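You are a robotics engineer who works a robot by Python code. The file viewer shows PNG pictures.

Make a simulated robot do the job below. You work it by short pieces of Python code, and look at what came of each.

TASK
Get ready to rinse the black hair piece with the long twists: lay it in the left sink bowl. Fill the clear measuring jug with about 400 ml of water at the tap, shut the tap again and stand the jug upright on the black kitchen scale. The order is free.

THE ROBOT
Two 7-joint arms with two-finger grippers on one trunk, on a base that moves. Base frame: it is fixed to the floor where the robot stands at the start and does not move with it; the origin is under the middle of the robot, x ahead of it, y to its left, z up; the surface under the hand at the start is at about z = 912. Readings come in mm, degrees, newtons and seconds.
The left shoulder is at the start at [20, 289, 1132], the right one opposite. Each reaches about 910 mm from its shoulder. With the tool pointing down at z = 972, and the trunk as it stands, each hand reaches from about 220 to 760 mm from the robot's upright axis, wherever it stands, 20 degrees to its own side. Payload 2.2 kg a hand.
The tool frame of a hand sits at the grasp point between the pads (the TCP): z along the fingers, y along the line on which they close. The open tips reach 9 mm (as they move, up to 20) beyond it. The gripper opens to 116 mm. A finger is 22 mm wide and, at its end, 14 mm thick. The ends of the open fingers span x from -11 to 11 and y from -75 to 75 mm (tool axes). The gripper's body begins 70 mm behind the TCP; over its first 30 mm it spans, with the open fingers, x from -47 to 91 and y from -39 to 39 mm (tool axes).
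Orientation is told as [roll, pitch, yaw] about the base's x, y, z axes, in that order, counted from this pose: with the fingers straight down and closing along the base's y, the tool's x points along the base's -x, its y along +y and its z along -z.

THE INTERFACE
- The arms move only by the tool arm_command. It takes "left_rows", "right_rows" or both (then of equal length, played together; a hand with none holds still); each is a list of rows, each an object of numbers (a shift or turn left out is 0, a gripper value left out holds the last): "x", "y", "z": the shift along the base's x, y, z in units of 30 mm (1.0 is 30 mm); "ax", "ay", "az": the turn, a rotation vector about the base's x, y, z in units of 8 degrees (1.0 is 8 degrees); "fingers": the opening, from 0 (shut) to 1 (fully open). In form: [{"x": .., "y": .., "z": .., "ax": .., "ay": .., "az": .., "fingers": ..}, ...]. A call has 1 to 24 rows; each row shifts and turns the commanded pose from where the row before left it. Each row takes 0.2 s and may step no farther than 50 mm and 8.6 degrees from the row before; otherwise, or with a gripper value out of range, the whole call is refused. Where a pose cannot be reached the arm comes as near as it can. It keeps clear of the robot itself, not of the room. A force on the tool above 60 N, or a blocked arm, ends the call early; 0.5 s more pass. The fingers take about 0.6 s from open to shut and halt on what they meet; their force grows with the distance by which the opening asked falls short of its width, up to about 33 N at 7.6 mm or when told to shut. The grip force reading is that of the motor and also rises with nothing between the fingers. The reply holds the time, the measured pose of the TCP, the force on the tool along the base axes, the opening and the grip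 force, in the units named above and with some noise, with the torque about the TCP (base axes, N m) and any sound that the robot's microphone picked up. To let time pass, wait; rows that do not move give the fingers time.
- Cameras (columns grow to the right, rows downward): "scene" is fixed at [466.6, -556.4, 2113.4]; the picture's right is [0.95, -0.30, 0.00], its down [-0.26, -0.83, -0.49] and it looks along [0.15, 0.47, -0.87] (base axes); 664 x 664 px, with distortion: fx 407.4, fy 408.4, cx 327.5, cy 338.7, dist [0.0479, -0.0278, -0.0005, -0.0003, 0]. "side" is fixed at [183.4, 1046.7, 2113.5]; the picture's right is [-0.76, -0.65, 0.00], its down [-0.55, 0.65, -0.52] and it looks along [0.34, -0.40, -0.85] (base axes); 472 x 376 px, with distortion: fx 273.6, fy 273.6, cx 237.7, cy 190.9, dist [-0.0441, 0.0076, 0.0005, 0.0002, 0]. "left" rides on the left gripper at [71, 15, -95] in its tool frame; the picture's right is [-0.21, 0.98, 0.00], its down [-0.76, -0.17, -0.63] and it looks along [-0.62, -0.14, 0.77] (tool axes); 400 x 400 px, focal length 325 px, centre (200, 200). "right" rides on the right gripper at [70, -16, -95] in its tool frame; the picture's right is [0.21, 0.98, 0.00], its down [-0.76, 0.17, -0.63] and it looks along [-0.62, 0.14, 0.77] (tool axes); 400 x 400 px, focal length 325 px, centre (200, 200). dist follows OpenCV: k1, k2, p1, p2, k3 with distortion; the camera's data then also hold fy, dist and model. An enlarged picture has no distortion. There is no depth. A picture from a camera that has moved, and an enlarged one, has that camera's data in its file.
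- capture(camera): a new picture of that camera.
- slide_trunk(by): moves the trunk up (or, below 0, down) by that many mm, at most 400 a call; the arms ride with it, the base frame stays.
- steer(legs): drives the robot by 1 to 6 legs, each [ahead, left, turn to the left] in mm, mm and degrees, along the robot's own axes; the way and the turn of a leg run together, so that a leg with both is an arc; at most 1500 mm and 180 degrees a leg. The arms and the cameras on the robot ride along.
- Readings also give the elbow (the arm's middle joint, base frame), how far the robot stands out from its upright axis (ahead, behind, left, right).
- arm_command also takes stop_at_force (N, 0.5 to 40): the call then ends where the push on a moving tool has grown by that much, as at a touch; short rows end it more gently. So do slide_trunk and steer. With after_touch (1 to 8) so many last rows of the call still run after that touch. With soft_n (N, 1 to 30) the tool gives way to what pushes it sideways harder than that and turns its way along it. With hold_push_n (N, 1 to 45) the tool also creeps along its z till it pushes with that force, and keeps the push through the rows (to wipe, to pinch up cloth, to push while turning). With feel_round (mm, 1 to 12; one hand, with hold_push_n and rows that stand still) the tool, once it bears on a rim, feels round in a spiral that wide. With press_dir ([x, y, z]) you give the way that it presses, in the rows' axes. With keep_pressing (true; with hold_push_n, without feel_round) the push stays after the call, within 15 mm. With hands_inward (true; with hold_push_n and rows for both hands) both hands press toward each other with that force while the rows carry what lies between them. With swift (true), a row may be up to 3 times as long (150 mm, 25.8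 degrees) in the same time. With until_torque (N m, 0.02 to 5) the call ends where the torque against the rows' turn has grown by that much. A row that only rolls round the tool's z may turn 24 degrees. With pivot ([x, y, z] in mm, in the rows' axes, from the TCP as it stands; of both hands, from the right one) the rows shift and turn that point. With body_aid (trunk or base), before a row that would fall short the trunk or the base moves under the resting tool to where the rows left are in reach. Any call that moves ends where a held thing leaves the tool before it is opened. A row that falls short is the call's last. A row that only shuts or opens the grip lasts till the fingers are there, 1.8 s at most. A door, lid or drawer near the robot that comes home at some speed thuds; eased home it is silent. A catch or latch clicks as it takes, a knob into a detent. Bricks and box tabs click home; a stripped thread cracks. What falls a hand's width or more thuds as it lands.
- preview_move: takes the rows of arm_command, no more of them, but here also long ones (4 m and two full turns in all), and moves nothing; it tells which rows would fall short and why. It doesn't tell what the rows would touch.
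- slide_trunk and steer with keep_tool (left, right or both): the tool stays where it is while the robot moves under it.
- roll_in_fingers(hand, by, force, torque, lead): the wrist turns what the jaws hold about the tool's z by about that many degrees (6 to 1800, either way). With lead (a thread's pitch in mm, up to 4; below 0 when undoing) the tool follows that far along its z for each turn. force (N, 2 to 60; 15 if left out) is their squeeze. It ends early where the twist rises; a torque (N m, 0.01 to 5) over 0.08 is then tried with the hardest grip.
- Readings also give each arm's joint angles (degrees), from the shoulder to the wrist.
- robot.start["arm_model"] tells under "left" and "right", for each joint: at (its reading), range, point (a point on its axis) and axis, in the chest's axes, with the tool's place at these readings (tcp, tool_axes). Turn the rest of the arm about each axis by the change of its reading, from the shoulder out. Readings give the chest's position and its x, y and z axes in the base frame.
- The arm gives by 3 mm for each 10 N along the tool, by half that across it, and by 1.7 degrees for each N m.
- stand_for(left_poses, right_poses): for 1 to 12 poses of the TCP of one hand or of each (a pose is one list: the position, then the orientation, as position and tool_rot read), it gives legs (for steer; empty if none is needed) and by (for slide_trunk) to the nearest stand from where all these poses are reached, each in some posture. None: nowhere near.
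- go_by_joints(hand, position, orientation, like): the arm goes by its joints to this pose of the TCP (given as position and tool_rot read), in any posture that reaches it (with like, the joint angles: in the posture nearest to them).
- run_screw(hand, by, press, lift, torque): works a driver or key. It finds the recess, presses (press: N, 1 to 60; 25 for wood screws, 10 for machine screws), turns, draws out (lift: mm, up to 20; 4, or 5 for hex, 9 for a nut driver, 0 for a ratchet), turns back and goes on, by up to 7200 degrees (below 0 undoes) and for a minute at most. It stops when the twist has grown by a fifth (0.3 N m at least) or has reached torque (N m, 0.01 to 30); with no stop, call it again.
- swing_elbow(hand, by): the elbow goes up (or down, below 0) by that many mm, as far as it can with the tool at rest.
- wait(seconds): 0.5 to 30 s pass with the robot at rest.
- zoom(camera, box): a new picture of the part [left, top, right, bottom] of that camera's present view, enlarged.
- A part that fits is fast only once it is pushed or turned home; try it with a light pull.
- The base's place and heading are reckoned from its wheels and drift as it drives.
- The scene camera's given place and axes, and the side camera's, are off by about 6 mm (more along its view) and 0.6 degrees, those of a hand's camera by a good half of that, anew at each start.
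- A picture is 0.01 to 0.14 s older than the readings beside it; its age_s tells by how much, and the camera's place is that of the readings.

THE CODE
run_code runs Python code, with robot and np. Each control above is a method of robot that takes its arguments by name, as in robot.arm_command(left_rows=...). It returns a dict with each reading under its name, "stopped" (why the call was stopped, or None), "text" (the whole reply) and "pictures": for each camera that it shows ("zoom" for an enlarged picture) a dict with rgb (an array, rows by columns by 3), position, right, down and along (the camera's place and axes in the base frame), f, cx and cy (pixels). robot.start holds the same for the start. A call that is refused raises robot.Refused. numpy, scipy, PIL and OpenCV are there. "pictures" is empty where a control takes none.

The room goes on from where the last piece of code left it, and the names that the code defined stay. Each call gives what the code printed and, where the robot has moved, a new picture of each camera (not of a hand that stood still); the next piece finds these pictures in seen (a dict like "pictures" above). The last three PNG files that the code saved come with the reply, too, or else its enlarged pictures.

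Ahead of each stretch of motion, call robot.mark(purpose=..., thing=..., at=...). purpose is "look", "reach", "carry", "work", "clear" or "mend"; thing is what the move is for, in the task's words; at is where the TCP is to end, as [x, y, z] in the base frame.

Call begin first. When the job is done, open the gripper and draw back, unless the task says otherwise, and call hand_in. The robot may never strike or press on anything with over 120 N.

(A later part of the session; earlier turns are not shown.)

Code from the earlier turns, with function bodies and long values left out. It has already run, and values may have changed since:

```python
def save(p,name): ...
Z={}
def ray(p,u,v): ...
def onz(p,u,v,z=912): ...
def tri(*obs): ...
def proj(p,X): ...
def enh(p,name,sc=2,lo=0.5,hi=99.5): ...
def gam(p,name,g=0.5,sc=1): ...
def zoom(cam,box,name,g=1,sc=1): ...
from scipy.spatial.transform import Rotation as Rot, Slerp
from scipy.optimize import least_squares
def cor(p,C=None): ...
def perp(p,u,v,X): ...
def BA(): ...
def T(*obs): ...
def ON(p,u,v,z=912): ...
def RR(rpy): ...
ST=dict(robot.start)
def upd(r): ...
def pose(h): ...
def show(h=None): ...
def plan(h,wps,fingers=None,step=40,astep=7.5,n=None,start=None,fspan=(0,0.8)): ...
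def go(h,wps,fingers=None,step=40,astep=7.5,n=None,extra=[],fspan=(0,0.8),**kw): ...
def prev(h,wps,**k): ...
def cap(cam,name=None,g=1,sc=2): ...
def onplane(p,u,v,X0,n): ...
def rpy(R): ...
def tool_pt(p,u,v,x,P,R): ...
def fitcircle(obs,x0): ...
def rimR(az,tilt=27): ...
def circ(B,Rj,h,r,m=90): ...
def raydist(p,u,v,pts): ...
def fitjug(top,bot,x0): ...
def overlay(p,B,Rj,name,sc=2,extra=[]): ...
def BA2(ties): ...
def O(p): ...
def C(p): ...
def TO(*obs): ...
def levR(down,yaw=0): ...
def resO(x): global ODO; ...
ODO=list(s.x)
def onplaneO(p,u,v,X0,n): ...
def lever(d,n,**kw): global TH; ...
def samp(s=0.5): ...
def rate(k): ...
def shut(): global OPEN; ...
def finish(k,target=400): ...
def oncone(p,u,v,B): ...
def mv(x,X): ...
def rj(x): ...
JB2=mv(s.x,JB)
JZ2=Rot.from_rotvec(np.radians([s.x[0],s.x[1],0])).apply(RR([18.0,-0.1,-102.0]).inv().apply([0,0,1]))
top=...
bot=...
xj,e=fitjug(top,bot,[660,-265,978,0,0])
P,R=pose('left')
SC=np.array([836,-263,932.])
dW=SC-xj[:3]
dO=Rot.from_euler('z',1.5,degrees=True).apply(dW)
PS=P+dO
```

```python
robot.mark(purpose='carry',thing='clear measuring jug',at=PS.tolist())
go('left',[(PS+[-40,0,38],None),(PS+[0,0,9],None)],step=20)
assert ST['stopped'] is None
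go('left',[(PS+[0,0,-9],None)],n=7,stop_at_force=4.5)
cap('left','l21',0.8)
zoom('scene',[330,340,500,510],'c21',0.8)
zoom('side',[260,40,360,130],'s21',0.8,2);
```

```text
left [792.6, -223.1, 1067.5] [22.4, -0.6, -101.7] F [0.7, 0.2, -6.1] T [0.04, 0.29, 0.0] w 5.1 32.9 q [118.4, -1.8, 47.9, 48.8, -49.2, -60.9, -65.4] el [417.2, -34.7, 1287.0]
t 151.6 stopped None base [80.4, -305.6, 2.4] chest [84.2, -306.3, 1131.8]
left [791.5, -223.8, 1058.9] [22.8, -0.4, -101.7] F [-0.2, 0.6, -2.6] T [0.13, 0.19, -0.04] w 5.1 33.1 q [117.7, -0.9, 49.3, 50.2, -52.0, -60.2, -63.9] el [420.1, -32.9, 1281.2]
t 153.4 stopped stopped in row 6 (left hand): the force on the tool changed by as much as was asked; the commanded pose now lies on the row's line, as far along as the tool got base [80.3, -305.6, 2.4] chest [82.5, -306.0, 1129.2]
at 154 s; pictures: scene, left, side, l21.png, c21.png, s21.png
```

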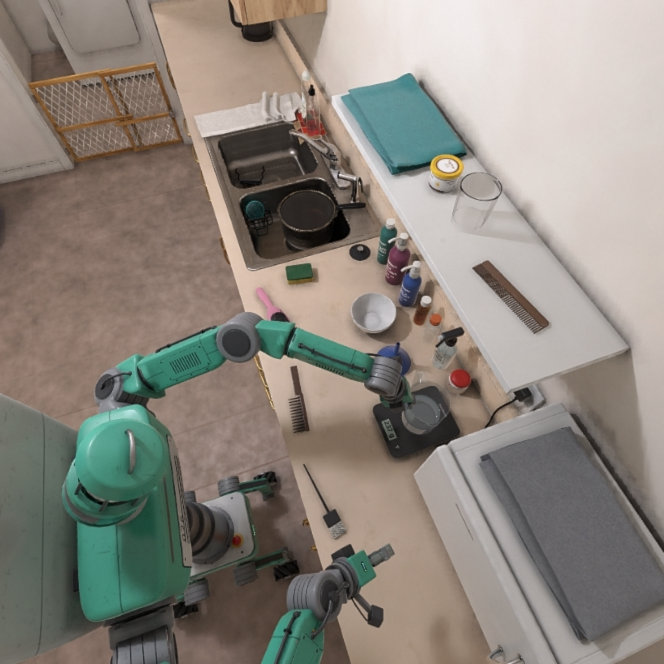

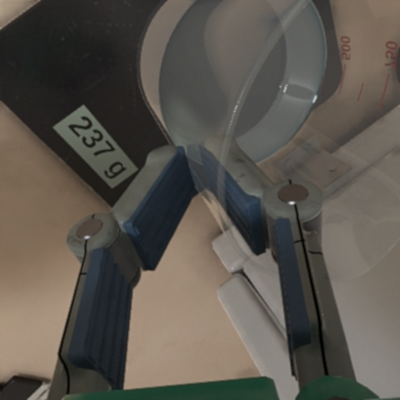

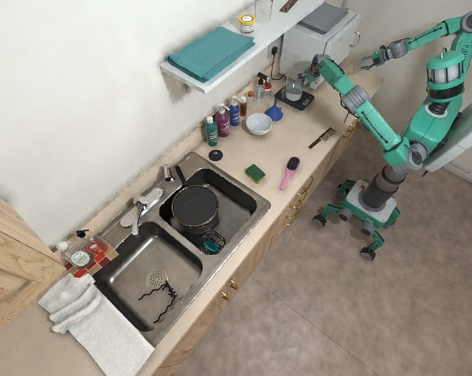

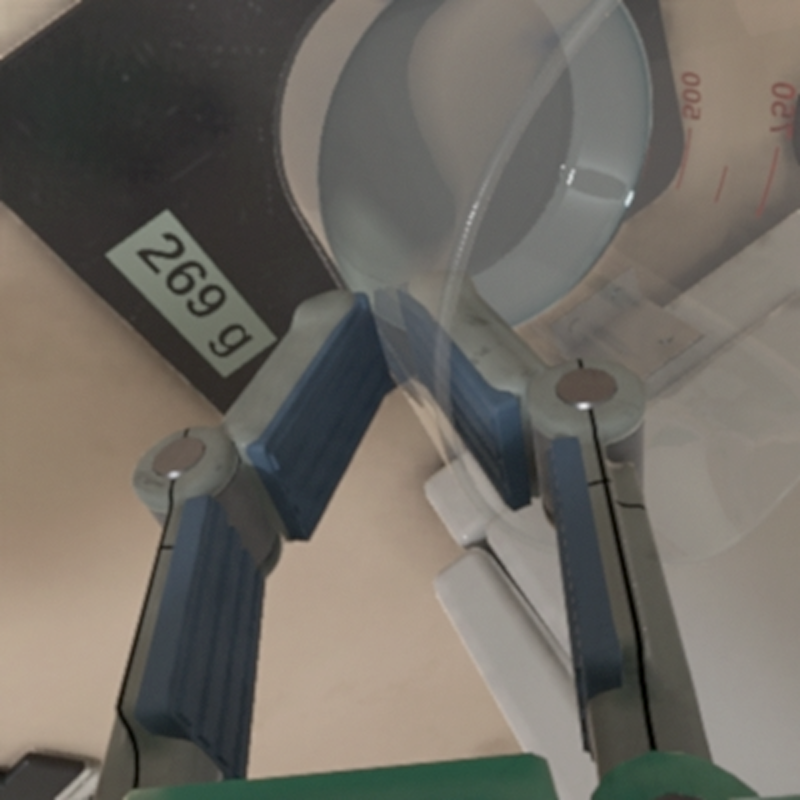

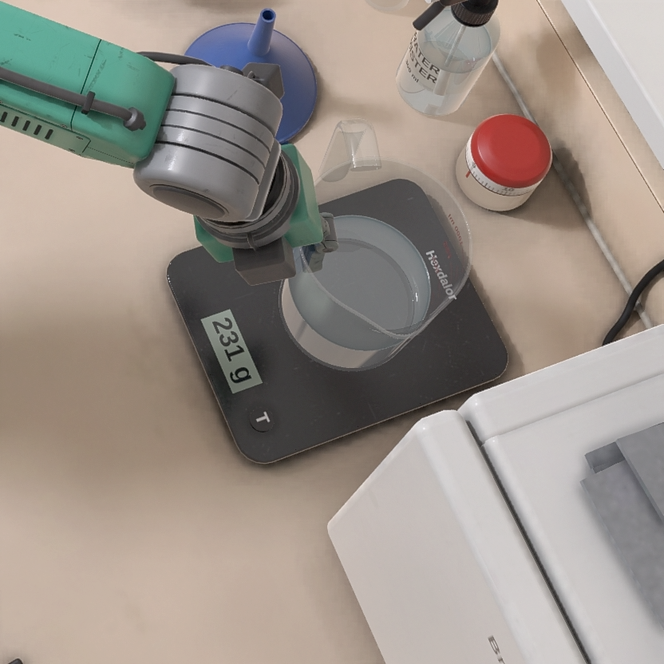

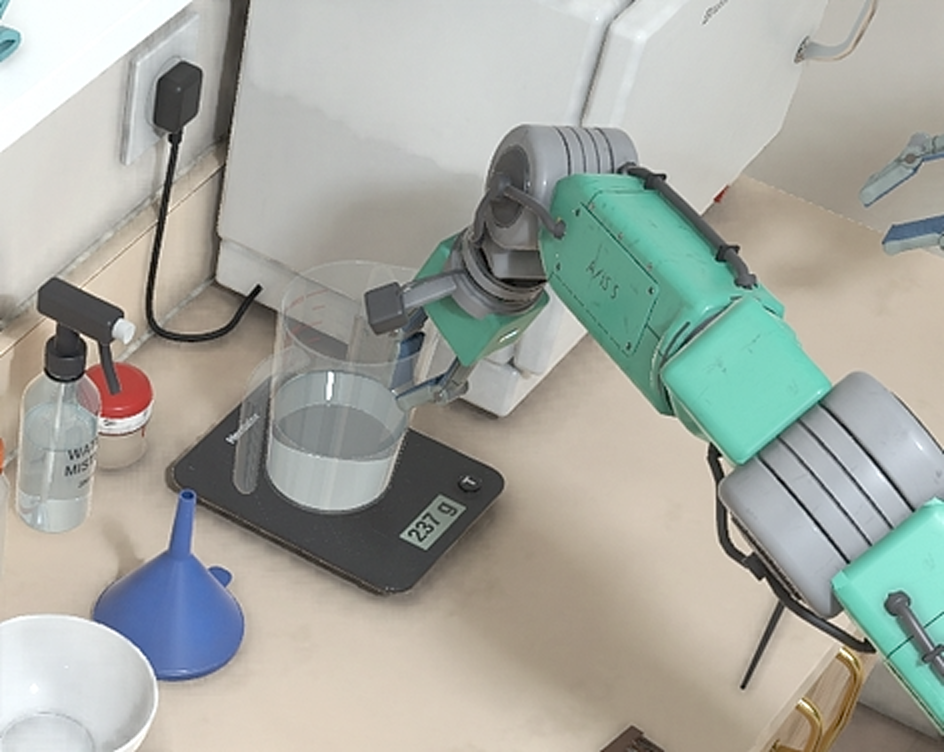

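```python
robot.mark(purpose='clear',thing='clear measuring jug',at=[610,-150,1125])
upd(robot.arm_command(left_rows=[dict(z=-1.2/30),dict(),dict(fingers=0.25)])); show('left')
assert ST['left_grip_width']>20
P,R=pose('left')
go('left',[(P+[-2,0,58],None),(P+[-60,15,72],None),([610,-150,1125],[0,0,-104])],step=30,fingers=0.94,fspan=(0.6,1))
zoom('scene',[350,350,480,480],'c22',0.9)
zoom('side',[268,65,318,115],'s22',0.9,2)
zoom('side',[120,255,200,335],'s23',0.7,2);
```

```text
left [792.2, -224.3, 1057.2] [22.5, -0.5, -101.8] F [0.4, -0.1, 0.7] T [-0.03, 0.02, -0.03] w 27.4 0.0 q [117.3, -1.2, 49.3, 49.4, -51.9, -60.5, -64.3] el [420.5, -34.2, 1277.5]
t 155.4 stopped None base [80.4, -305.6, 2.4] chest [82.3, -305.9, 1129.2]
left [607.8, -149.9, 1125.4] [0.0, 0.1, -103.8] F [-1.0, 0.2, -0.7] T [-0.03, -0.01, 0.01] w 107.8 0.0 q [136.5, 14.6, 50.1, 81.3, -41.3, -78.8, -60.8] el [344.5, 66.3, 1379.0]
t 158.1 stopped None base [80.4, -305.6, 2.4] chest [82.5, -304.5, 1129.8]
at 159 s; pictures: scene, left, side, c22.png, s22.png, s23.png
```

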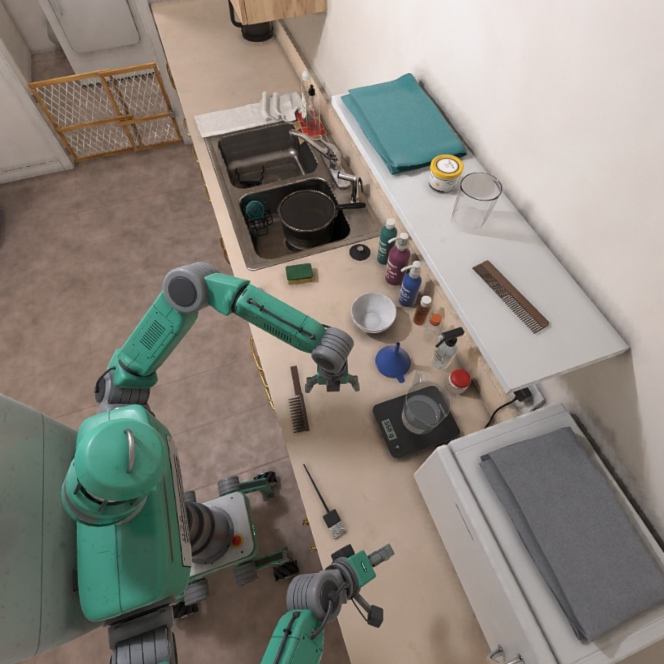

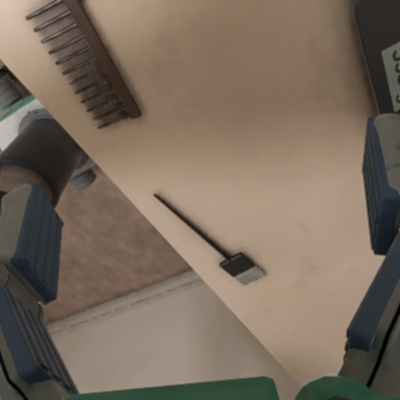

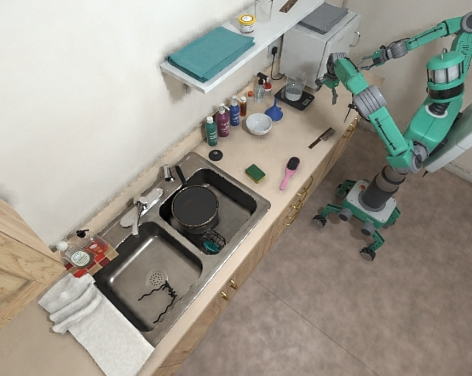

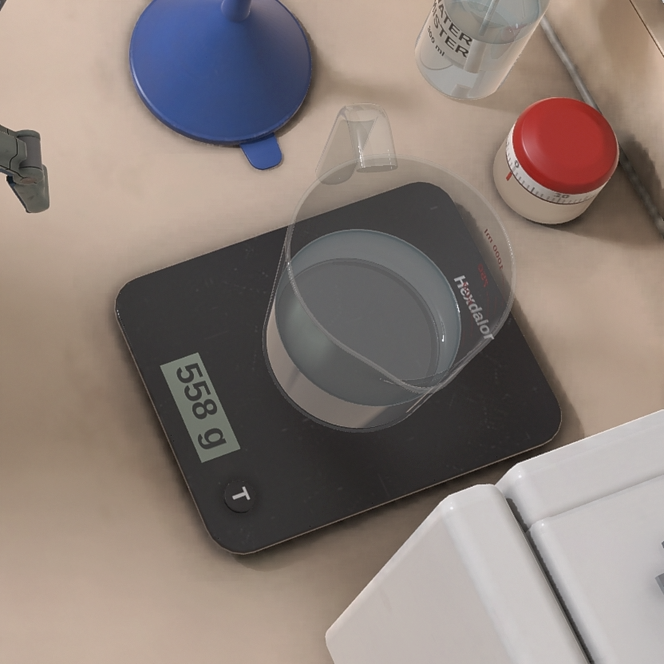

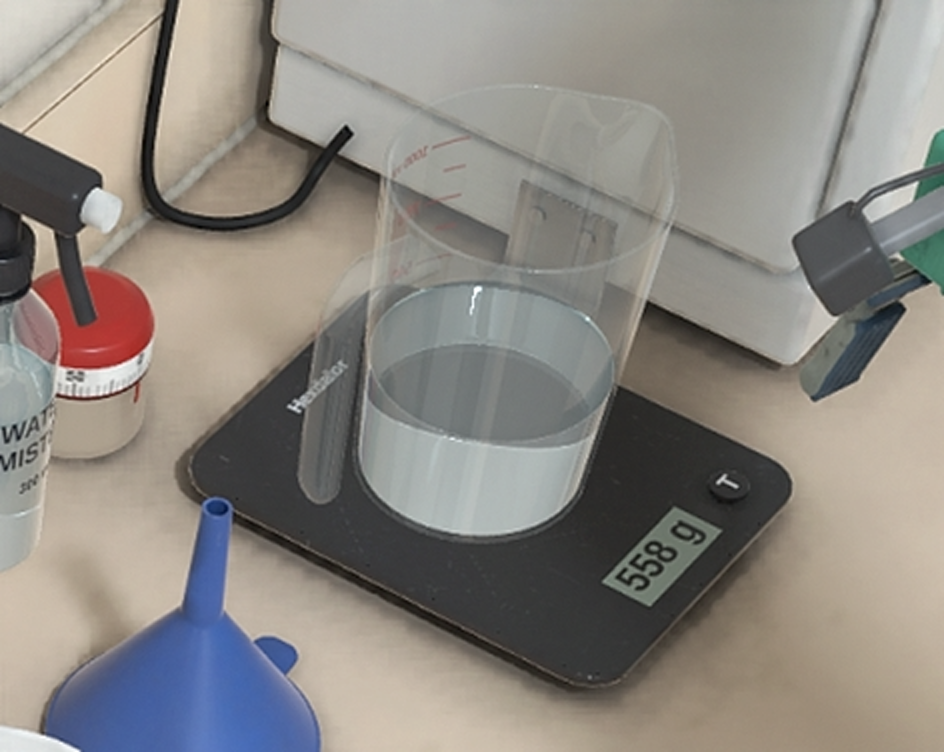

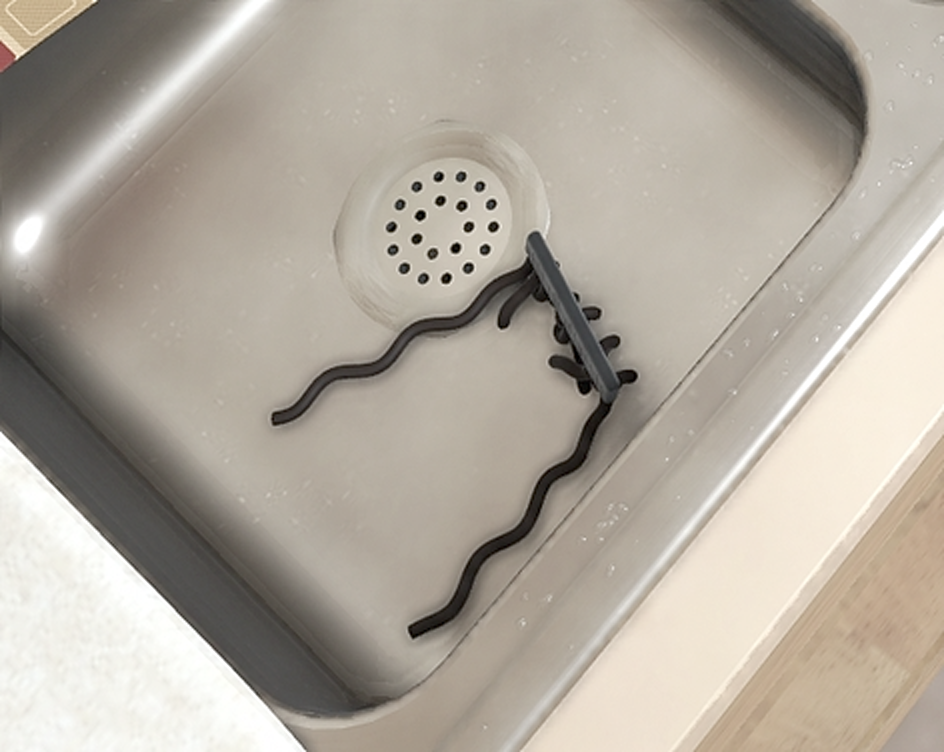

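```python
pl=cap('left','l24',0.8)
a,b=ON(pl,0,62,912),ON(pl,298,388,912); ho=np.degrees(np.arctan2(*(b-a)[[0,1]]*[1,-1]))
a2,b2=ON(Z['hair'],70,0),ON(Z['hair'],271,664); hw=np.degrees(np.arctan2(*(b2-a2)[[0,1]]*[1,-1]))
print(a,b,ho,a2,b2,hw)
print('brush tail',ON(pl,155,194,915),ON(Z['hair'],112,9,915))
def hairR(head,tilt):
    # head: heading of the twists; tilt>0: fingers lean toward the twists
    n=np.array([np.cos(np.radians(head)),np.sin(np.radians(head)),0]); t=np.radians(tilt)
    z=n*np.sin(t)+[0,0,-np.cos(t)]; x=n*np.cos(t)+[0,0,np.sin(t)]
    return Rot.from_matrix(np.array([x,np.cross(z,x),z]).T)
print(rpy(hairR(74,-40)),rpy(hairR(40,50)))
print(robot.stand_for(left_poses=[[585,1062,810]+rpy(hairR(74,-40)).tolist(),[645,1045,860]+rpy(hairR(40,50)).tolist(),[600,1060,1030]+rpy(hairR(70,0)).tolist()])['text'])
```

```text
[442.4 -85.1 912. ] [ 491.7 -892.3  912. ] 3.494479154474091 [ 441.9 -265.1  912. ] [ 460.3 -748.2  912. ] 2.1825236006210806
brush tail [ 491.2 -273.1  915. ] [ 474.5 -283.8  915. ]
[   0.  -40. -106.] [   0.   50. -140.]
legs: [[75.0, 975.0, 0.0]]
by: -100.0
at 162 s; pictures: scene, side, l24.png
```

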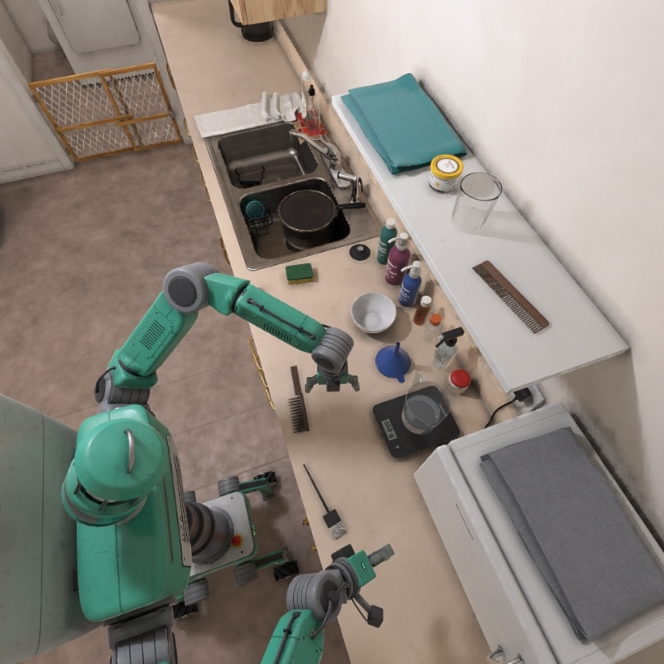

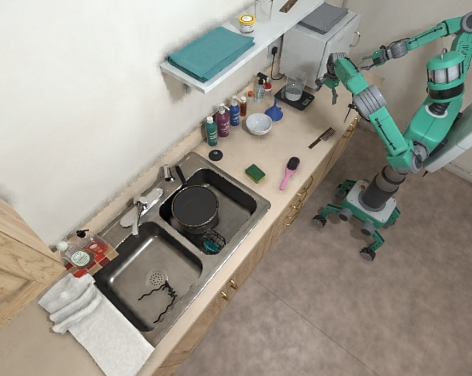

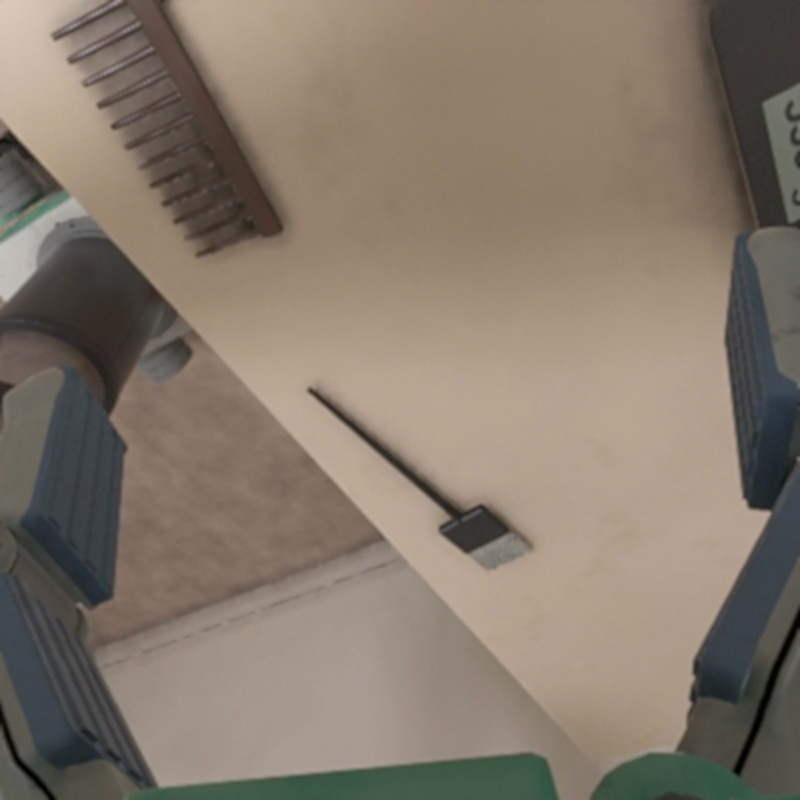

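```python
robot.mark(purpose='mend',thing='black hair piece with the long twists',at=[570,1075,810])
upd(robot.steer(legs=[[0,1240,0]])); show()
cap('left','l25',0.7)
zoom('scene',[205,95,325,215],'c25',0.7)
zoom('side',[90,190,230,340],'s25',0.8,2);
```

```text
left [555.1, 1112.9, 1125.0] [0.0, 0.0, -103.2] F [-0.4, -0.4, -0.1] T [-0.01, 0.03, -0.02] w 107.8 0.1 q [136.5, 14.5, 50.1, 81.2, -41.2, -78.9, -60.8] el [291.0, 1320.9, 1374.7]
right [549.7, 717.6, 1121.2] [-45.2, 0.2, 101.7] F [0.6, 0.8, 0.2] T [0.01, -0.01, 0.02] w 27.4 0.0 q [161.2, 38.6, 29.2, 127.2, -98.4, -37.4, -15.8] el [193.5, 455.1, 1401.7]
t 168.2 stopped None base [28.8, 950.0, 2.7] chest [29.9, 952.0, 1129.7]
at 169 s; pictures: scene, right, left, side, l25.png, c25.png, s25.png
```

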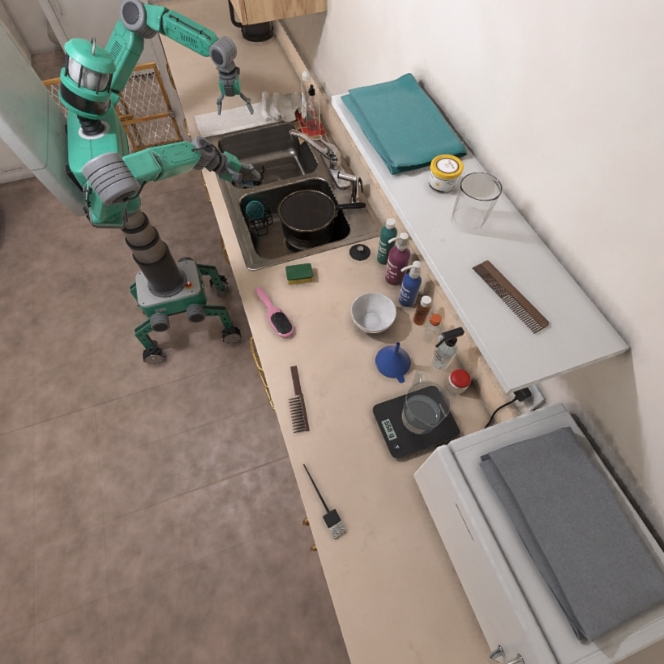

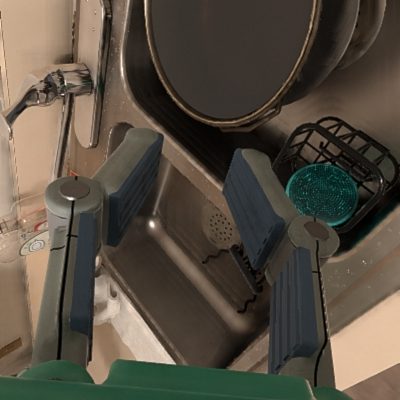

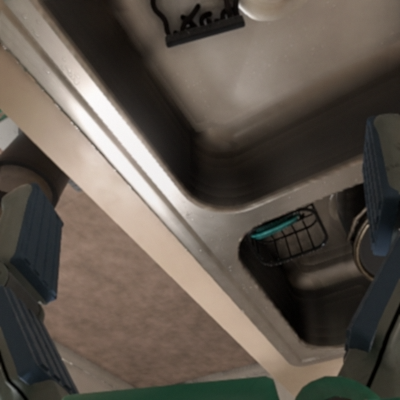

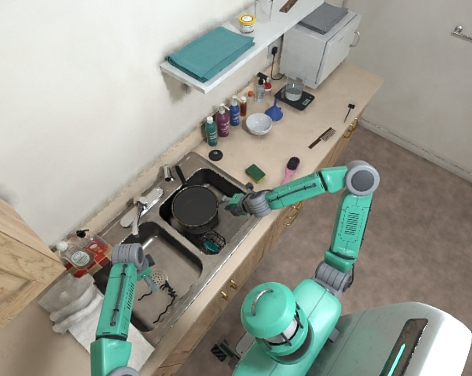

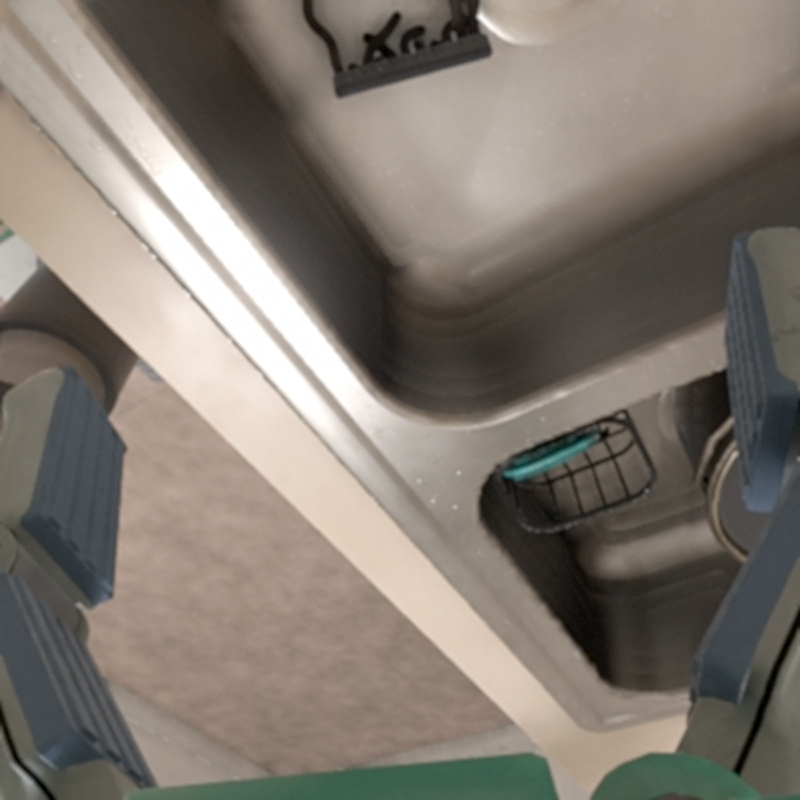

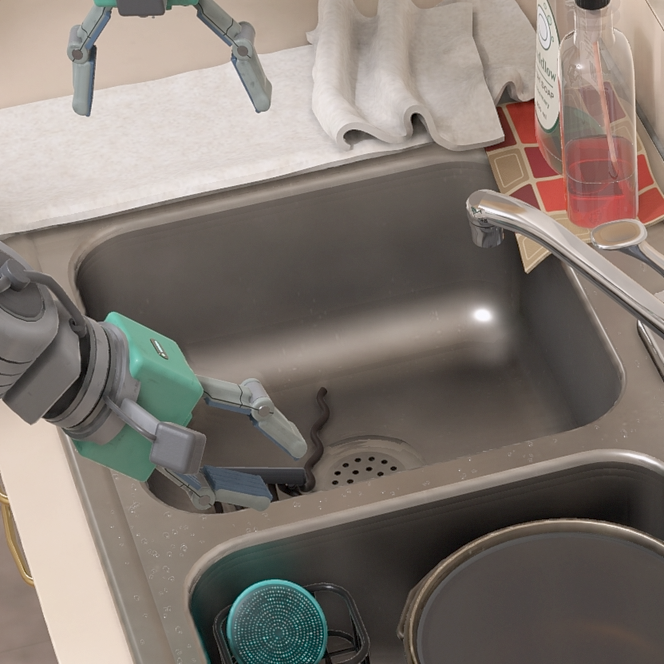

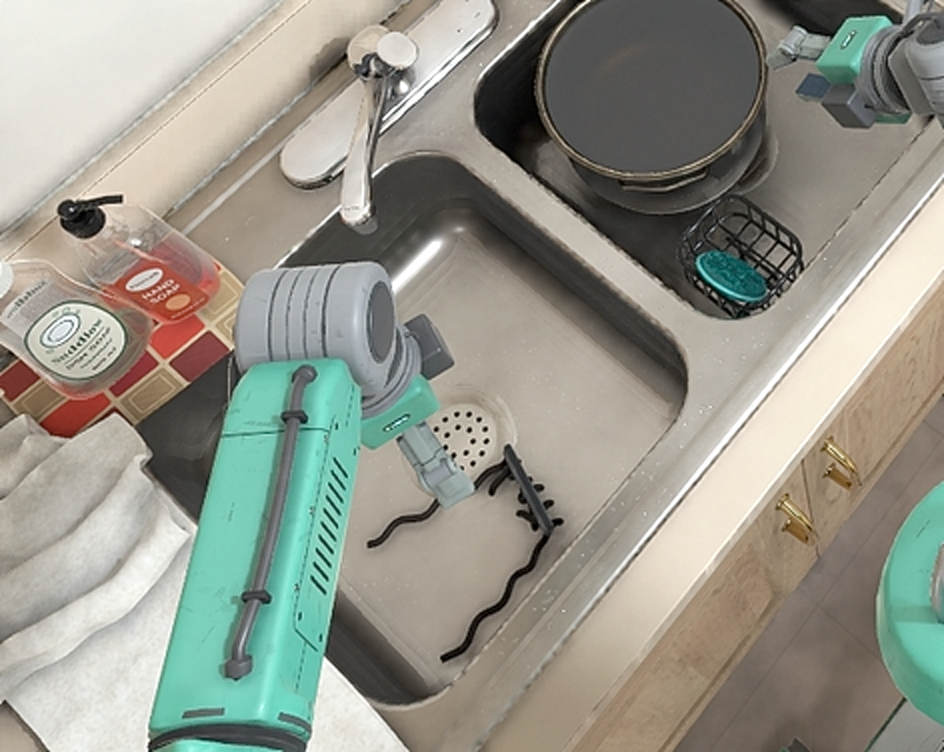

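```python
pr=cap('right','r25',0.7)
zoom('side',[155,277,187,303],'h4',0.55,2)
P,R=pose('left')
ot=[[(Z['l25'],336/2,84/2),(Z['s25'],548/2,530/2),(Z['h3'],184,283)],
    [(Z['l25'],490/2,44/2),(Z['s25'],507/2,447/2),(Z['h3'],455,285)],
    [(pr,221,226),(Z['s15'],461/2,476/2),(Z['c15'],146,474)]]
kn=[(P+R.apply([0,-61,10]),Z['c25'],82,108),(P+R.apply([0,61,10]),Z['c25'],262,106)]
def resO(x):
    global ODO
    ODO=list(x); r=[]
    for t in ot:
        ob=[(C(p),u,v) for p,u,v in t]; X,_=tri(*ob)
        for o in ob: r+=list(perp(*o,X))
    for X,p,u,v in kn: r+=list(perp(C(p),u,v,X))
    r.append((x[2]-1.5)*2)
    return r
s=least_squares(resO,[0,20,1.5]); ODO=list(s.x); print(np.array(ODO),s.cost)
for t in ot: print(TO(*t))
BOWL=np.array([onz(O(Z['c12']),*uv,912) for uv in [(78,300),(150,490),(180,509),(220,513),(400,473),(580,428),(622,385),(570,275),(470,162),(430,160),(270,196),(120,232),(85,255)]])
print(BOWL[:,:2])
print('towel edge',onz(O(Z['c12']),130,210,917),onz(O(Z['c12']),300,172,917))
E1,E2=TO(*ot[0])[0],TO(*ot[1])[0]; BC=(E1+E2)/2; hd=np.degrees(np.arctan2(*(E2-E1)[[1,0]]))+90; print(BC,hd)
RH=hairR(hd,-40); tz=RH.as_matrix()[:,2]; GH=BC+[0,0,3]-4*tz; print(GH,'wrist',GH-208*tz)
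wg=[(GH+[0,0,140],rpy(hairR(hd,-30))),(GH+[0,0,40],rpy(RH))]
prev('left',wg+[(GH,None)],step=35)
```

```text
[-29.3  40.2   1.1] 39.048660698167104
(array([ 510.5, 1107.1,  807. ]), [0.5, 2.4, 2.1])
(array([ 599.6, 1085.3,  800.9]), [1.4, 1.0, 0.7])
(array([ 652.3, 1111.2,  764.7]), [3.4, 0.2, 3.4])
[[ 452.  1206.6]
 [ 470.5  965.7]
 [ 489.   938.2]
 [ 517.5  925.3]
 [ 659.2  930.4]
 [ 805.9  941.1]
 [ 851.   980.8]
 [ 846.1 1124.3]
 [ 802.5 1294.5]
 [ 770.2 1306.9]
 [ 629.  1296.8]
 [ 499.2 1284.6]
 [ 466.4 1262.7]]
towel edge [ 511.9 1303.8  917. ] [ 659.1 1314.3  917. ]
[ 555.  1096.2  803.9] 76.31290405395383
[ 555.6 1098.7  810. ] wrist [ 587.3 1228.6  969.4]
12 every row is in reach
at 172 s; pictures: scene, side, r25.png, h4.png
```

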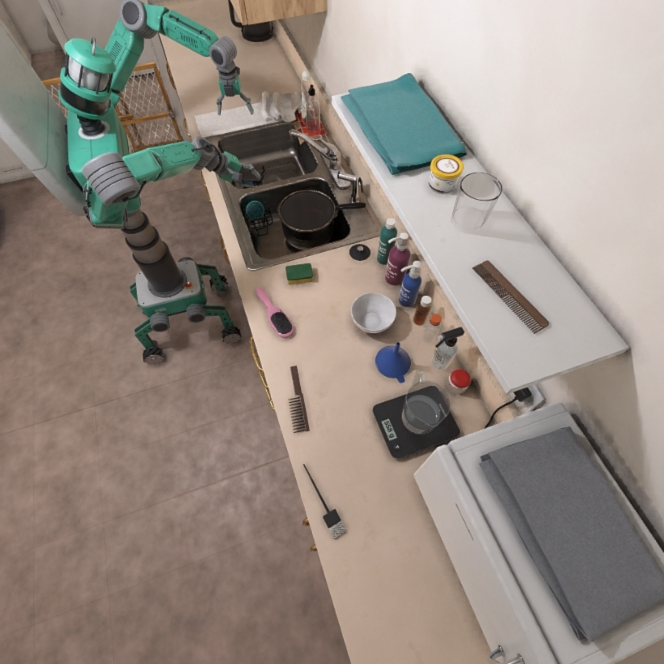

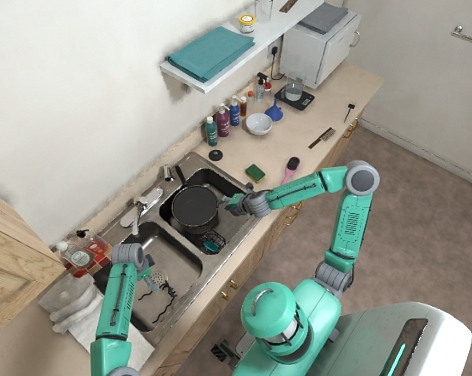

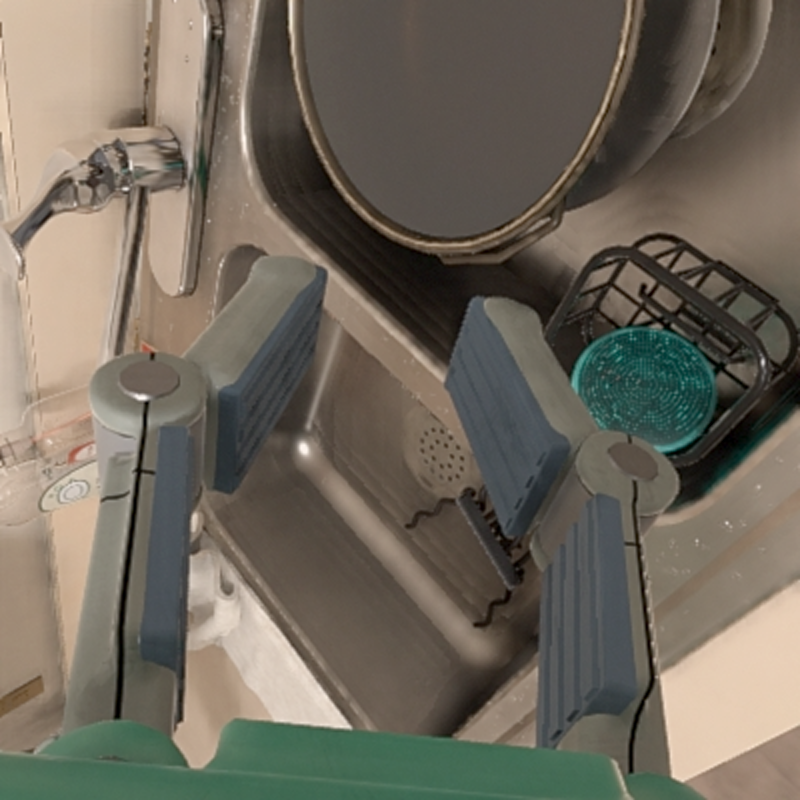

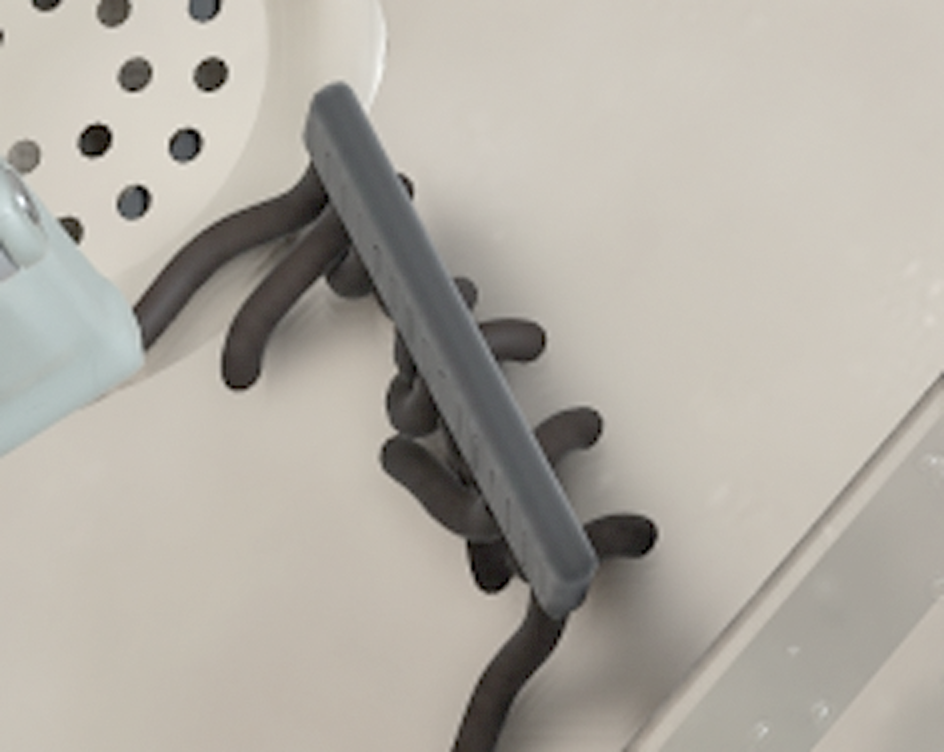

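```python
robot.mark(purpose='mend',thing='black hair piece with the long twists',at=GH.tolist())
go('left',wg,step=35,fingers=0.98)
cap('left','l26',0.6)
zoom('right',[170,170,330,330],'r26',0.6,2)
zoom('side',[90,230,200,360],'s26',0.8,2);
```

```text
left [554.9, 1096.5, 850.6] [-0.1, -40.1, -103.5] F [0.7, 1.2, -0.2] T [0.05, 0.01, 0.01] w 110.3 0.0 q [98.1, 30.8, 57.5, 83.5, -32.7, -49.4, -85.3] el [347.7, 1418.9, 1155.4]
t 174.9 stopped None base [28.8, 949.6, 2.7] chest [30.8, 949.2, 1129.5]
at 176 s; pictures: scene, left, side, l26.png, r26.png, s26.png
```

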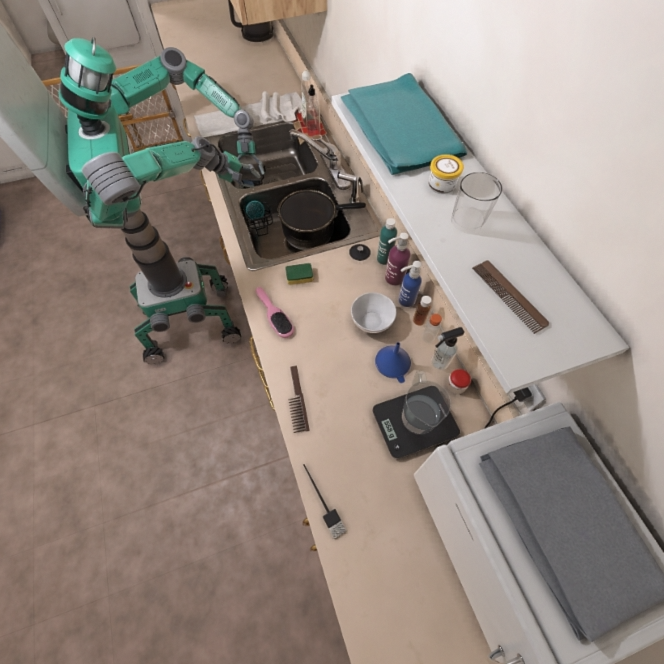

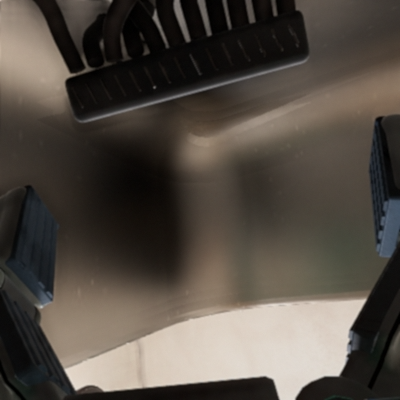

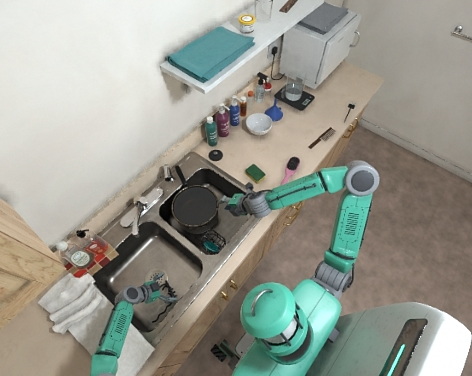

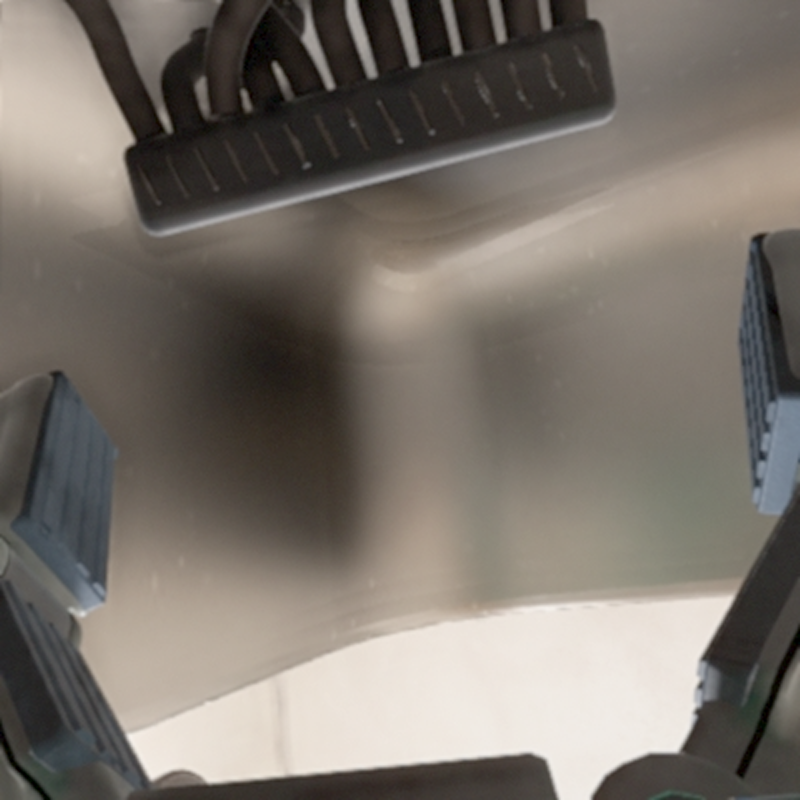

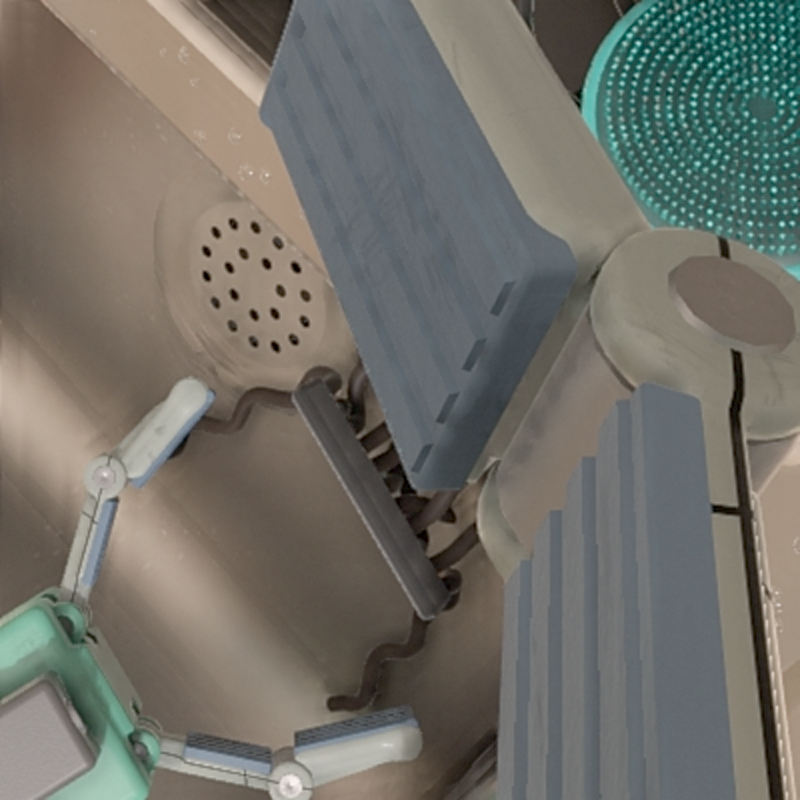

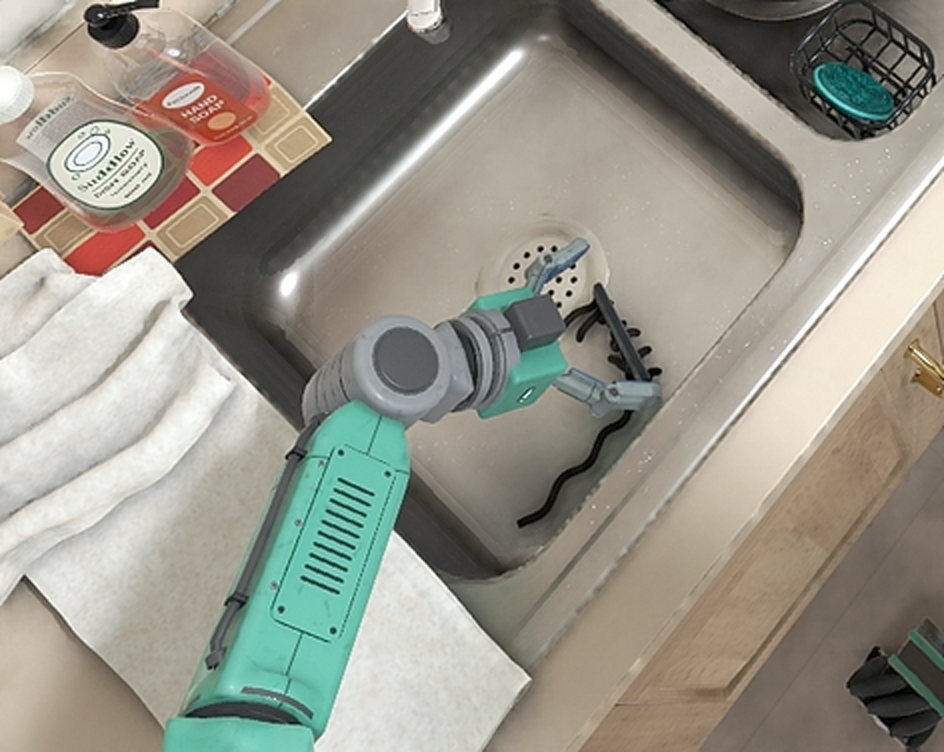

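```python
E1,e1=TO((Z['l26'],138/2,192/2),(Z['r26'],436/2,603/2)); E2,e2=TO((Z['l26'],606/2,72/2),(Z['r26'],310/2,386/2)); print(E1,e1,E2,e2)
BC=(E1+E2)/2; hd=np.degrees(np.arctan2(*(E2-E1)[[1,0]]))+90; print(BC,hd)
RH=hairR(hd,-40); tz=RH.as_matrix()[:,2]; GH2=BC+[0,0,3]-3*tz; print(GH2)
assert np.linalg.norm(GH2-GH)<12
go('left',[(GH2,rpy(RH))],step=18)
assert ST['stopped'] is None and np.linalg.norm(ST['left_ft_force'])<3
upd(robot.arm_command(left_rows=[dict(fingers=0.63)])); show('left')
cap('left','l27',0.6)
assert ST['left_grip_width']>78
go('left',[(GH2+[0,0,60],None)],step=12,stop_at_force=12)
cap('left','l28',0.6)
zoom('right',[150,170,330,350],'r28',0.6,2);
```

```text
[ 512.7 1108.   801.9] [0.3, 0.3] [ 600.  1086.2  798.6] [1.6, 1.6]
[ 556.3 1097.1  800.2] 75.91388459639202
[ 556.8 1099.   805.5]
left [557.1, 1098.8, 805.6] [-0.2, -40.0, -103.8] F [0.4, -0.3, 0.1] T [0.03, 0.01, 0.01] w 110.3 0.0 q [93.1, 29.2, 57.3, 79.5, -32.7, -48.5, -89.3] el [356.3, 1412.3, 1133.1]
t 179.7 stopped None base [28.8, 949.6, 2.7] chest [30.8, 949.1, 1129.5]
left [556.8, 1099.0, 805.2] [-0.4, -40.0, -103.9] F [-1.0, 1.6, 0.2] T [-0.04, 0.17, 0.01] w 84.3 32.2 q [93.0, 29.2, 57.2, 79.4, -32.7, -48.7, -89.3] el [352.1, 1407.2, 1131.0]
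t 180.5 stopped None base [28.8, 949.6, 2.7] chest [30.7, 949.2, 1129.5]
left [555.8, 1098.7, 805.6] [-0.3, -39.7, -103.9] F [-2.6, 2.8, -4.1] T [-0.21, 0.21, -0.07] w 84.1 32.9 q [93.6, 29.1, 56.8, 79.9, -32.8, -48.4, -88.9] el [355.0, 1409.5, 1134.7]
t 182.3 stopped stopped in row 3 (left hand): the force on the tool changed by as much as was asked; the commanded pose now lies on the row's line, as far along as the tool got base [28.9, 949.6, 2.7] chest [30.4, 950.2, 1128.7]
at 183 s; pictures: scene, left, side, l27.png, l28.png, r28.png
```

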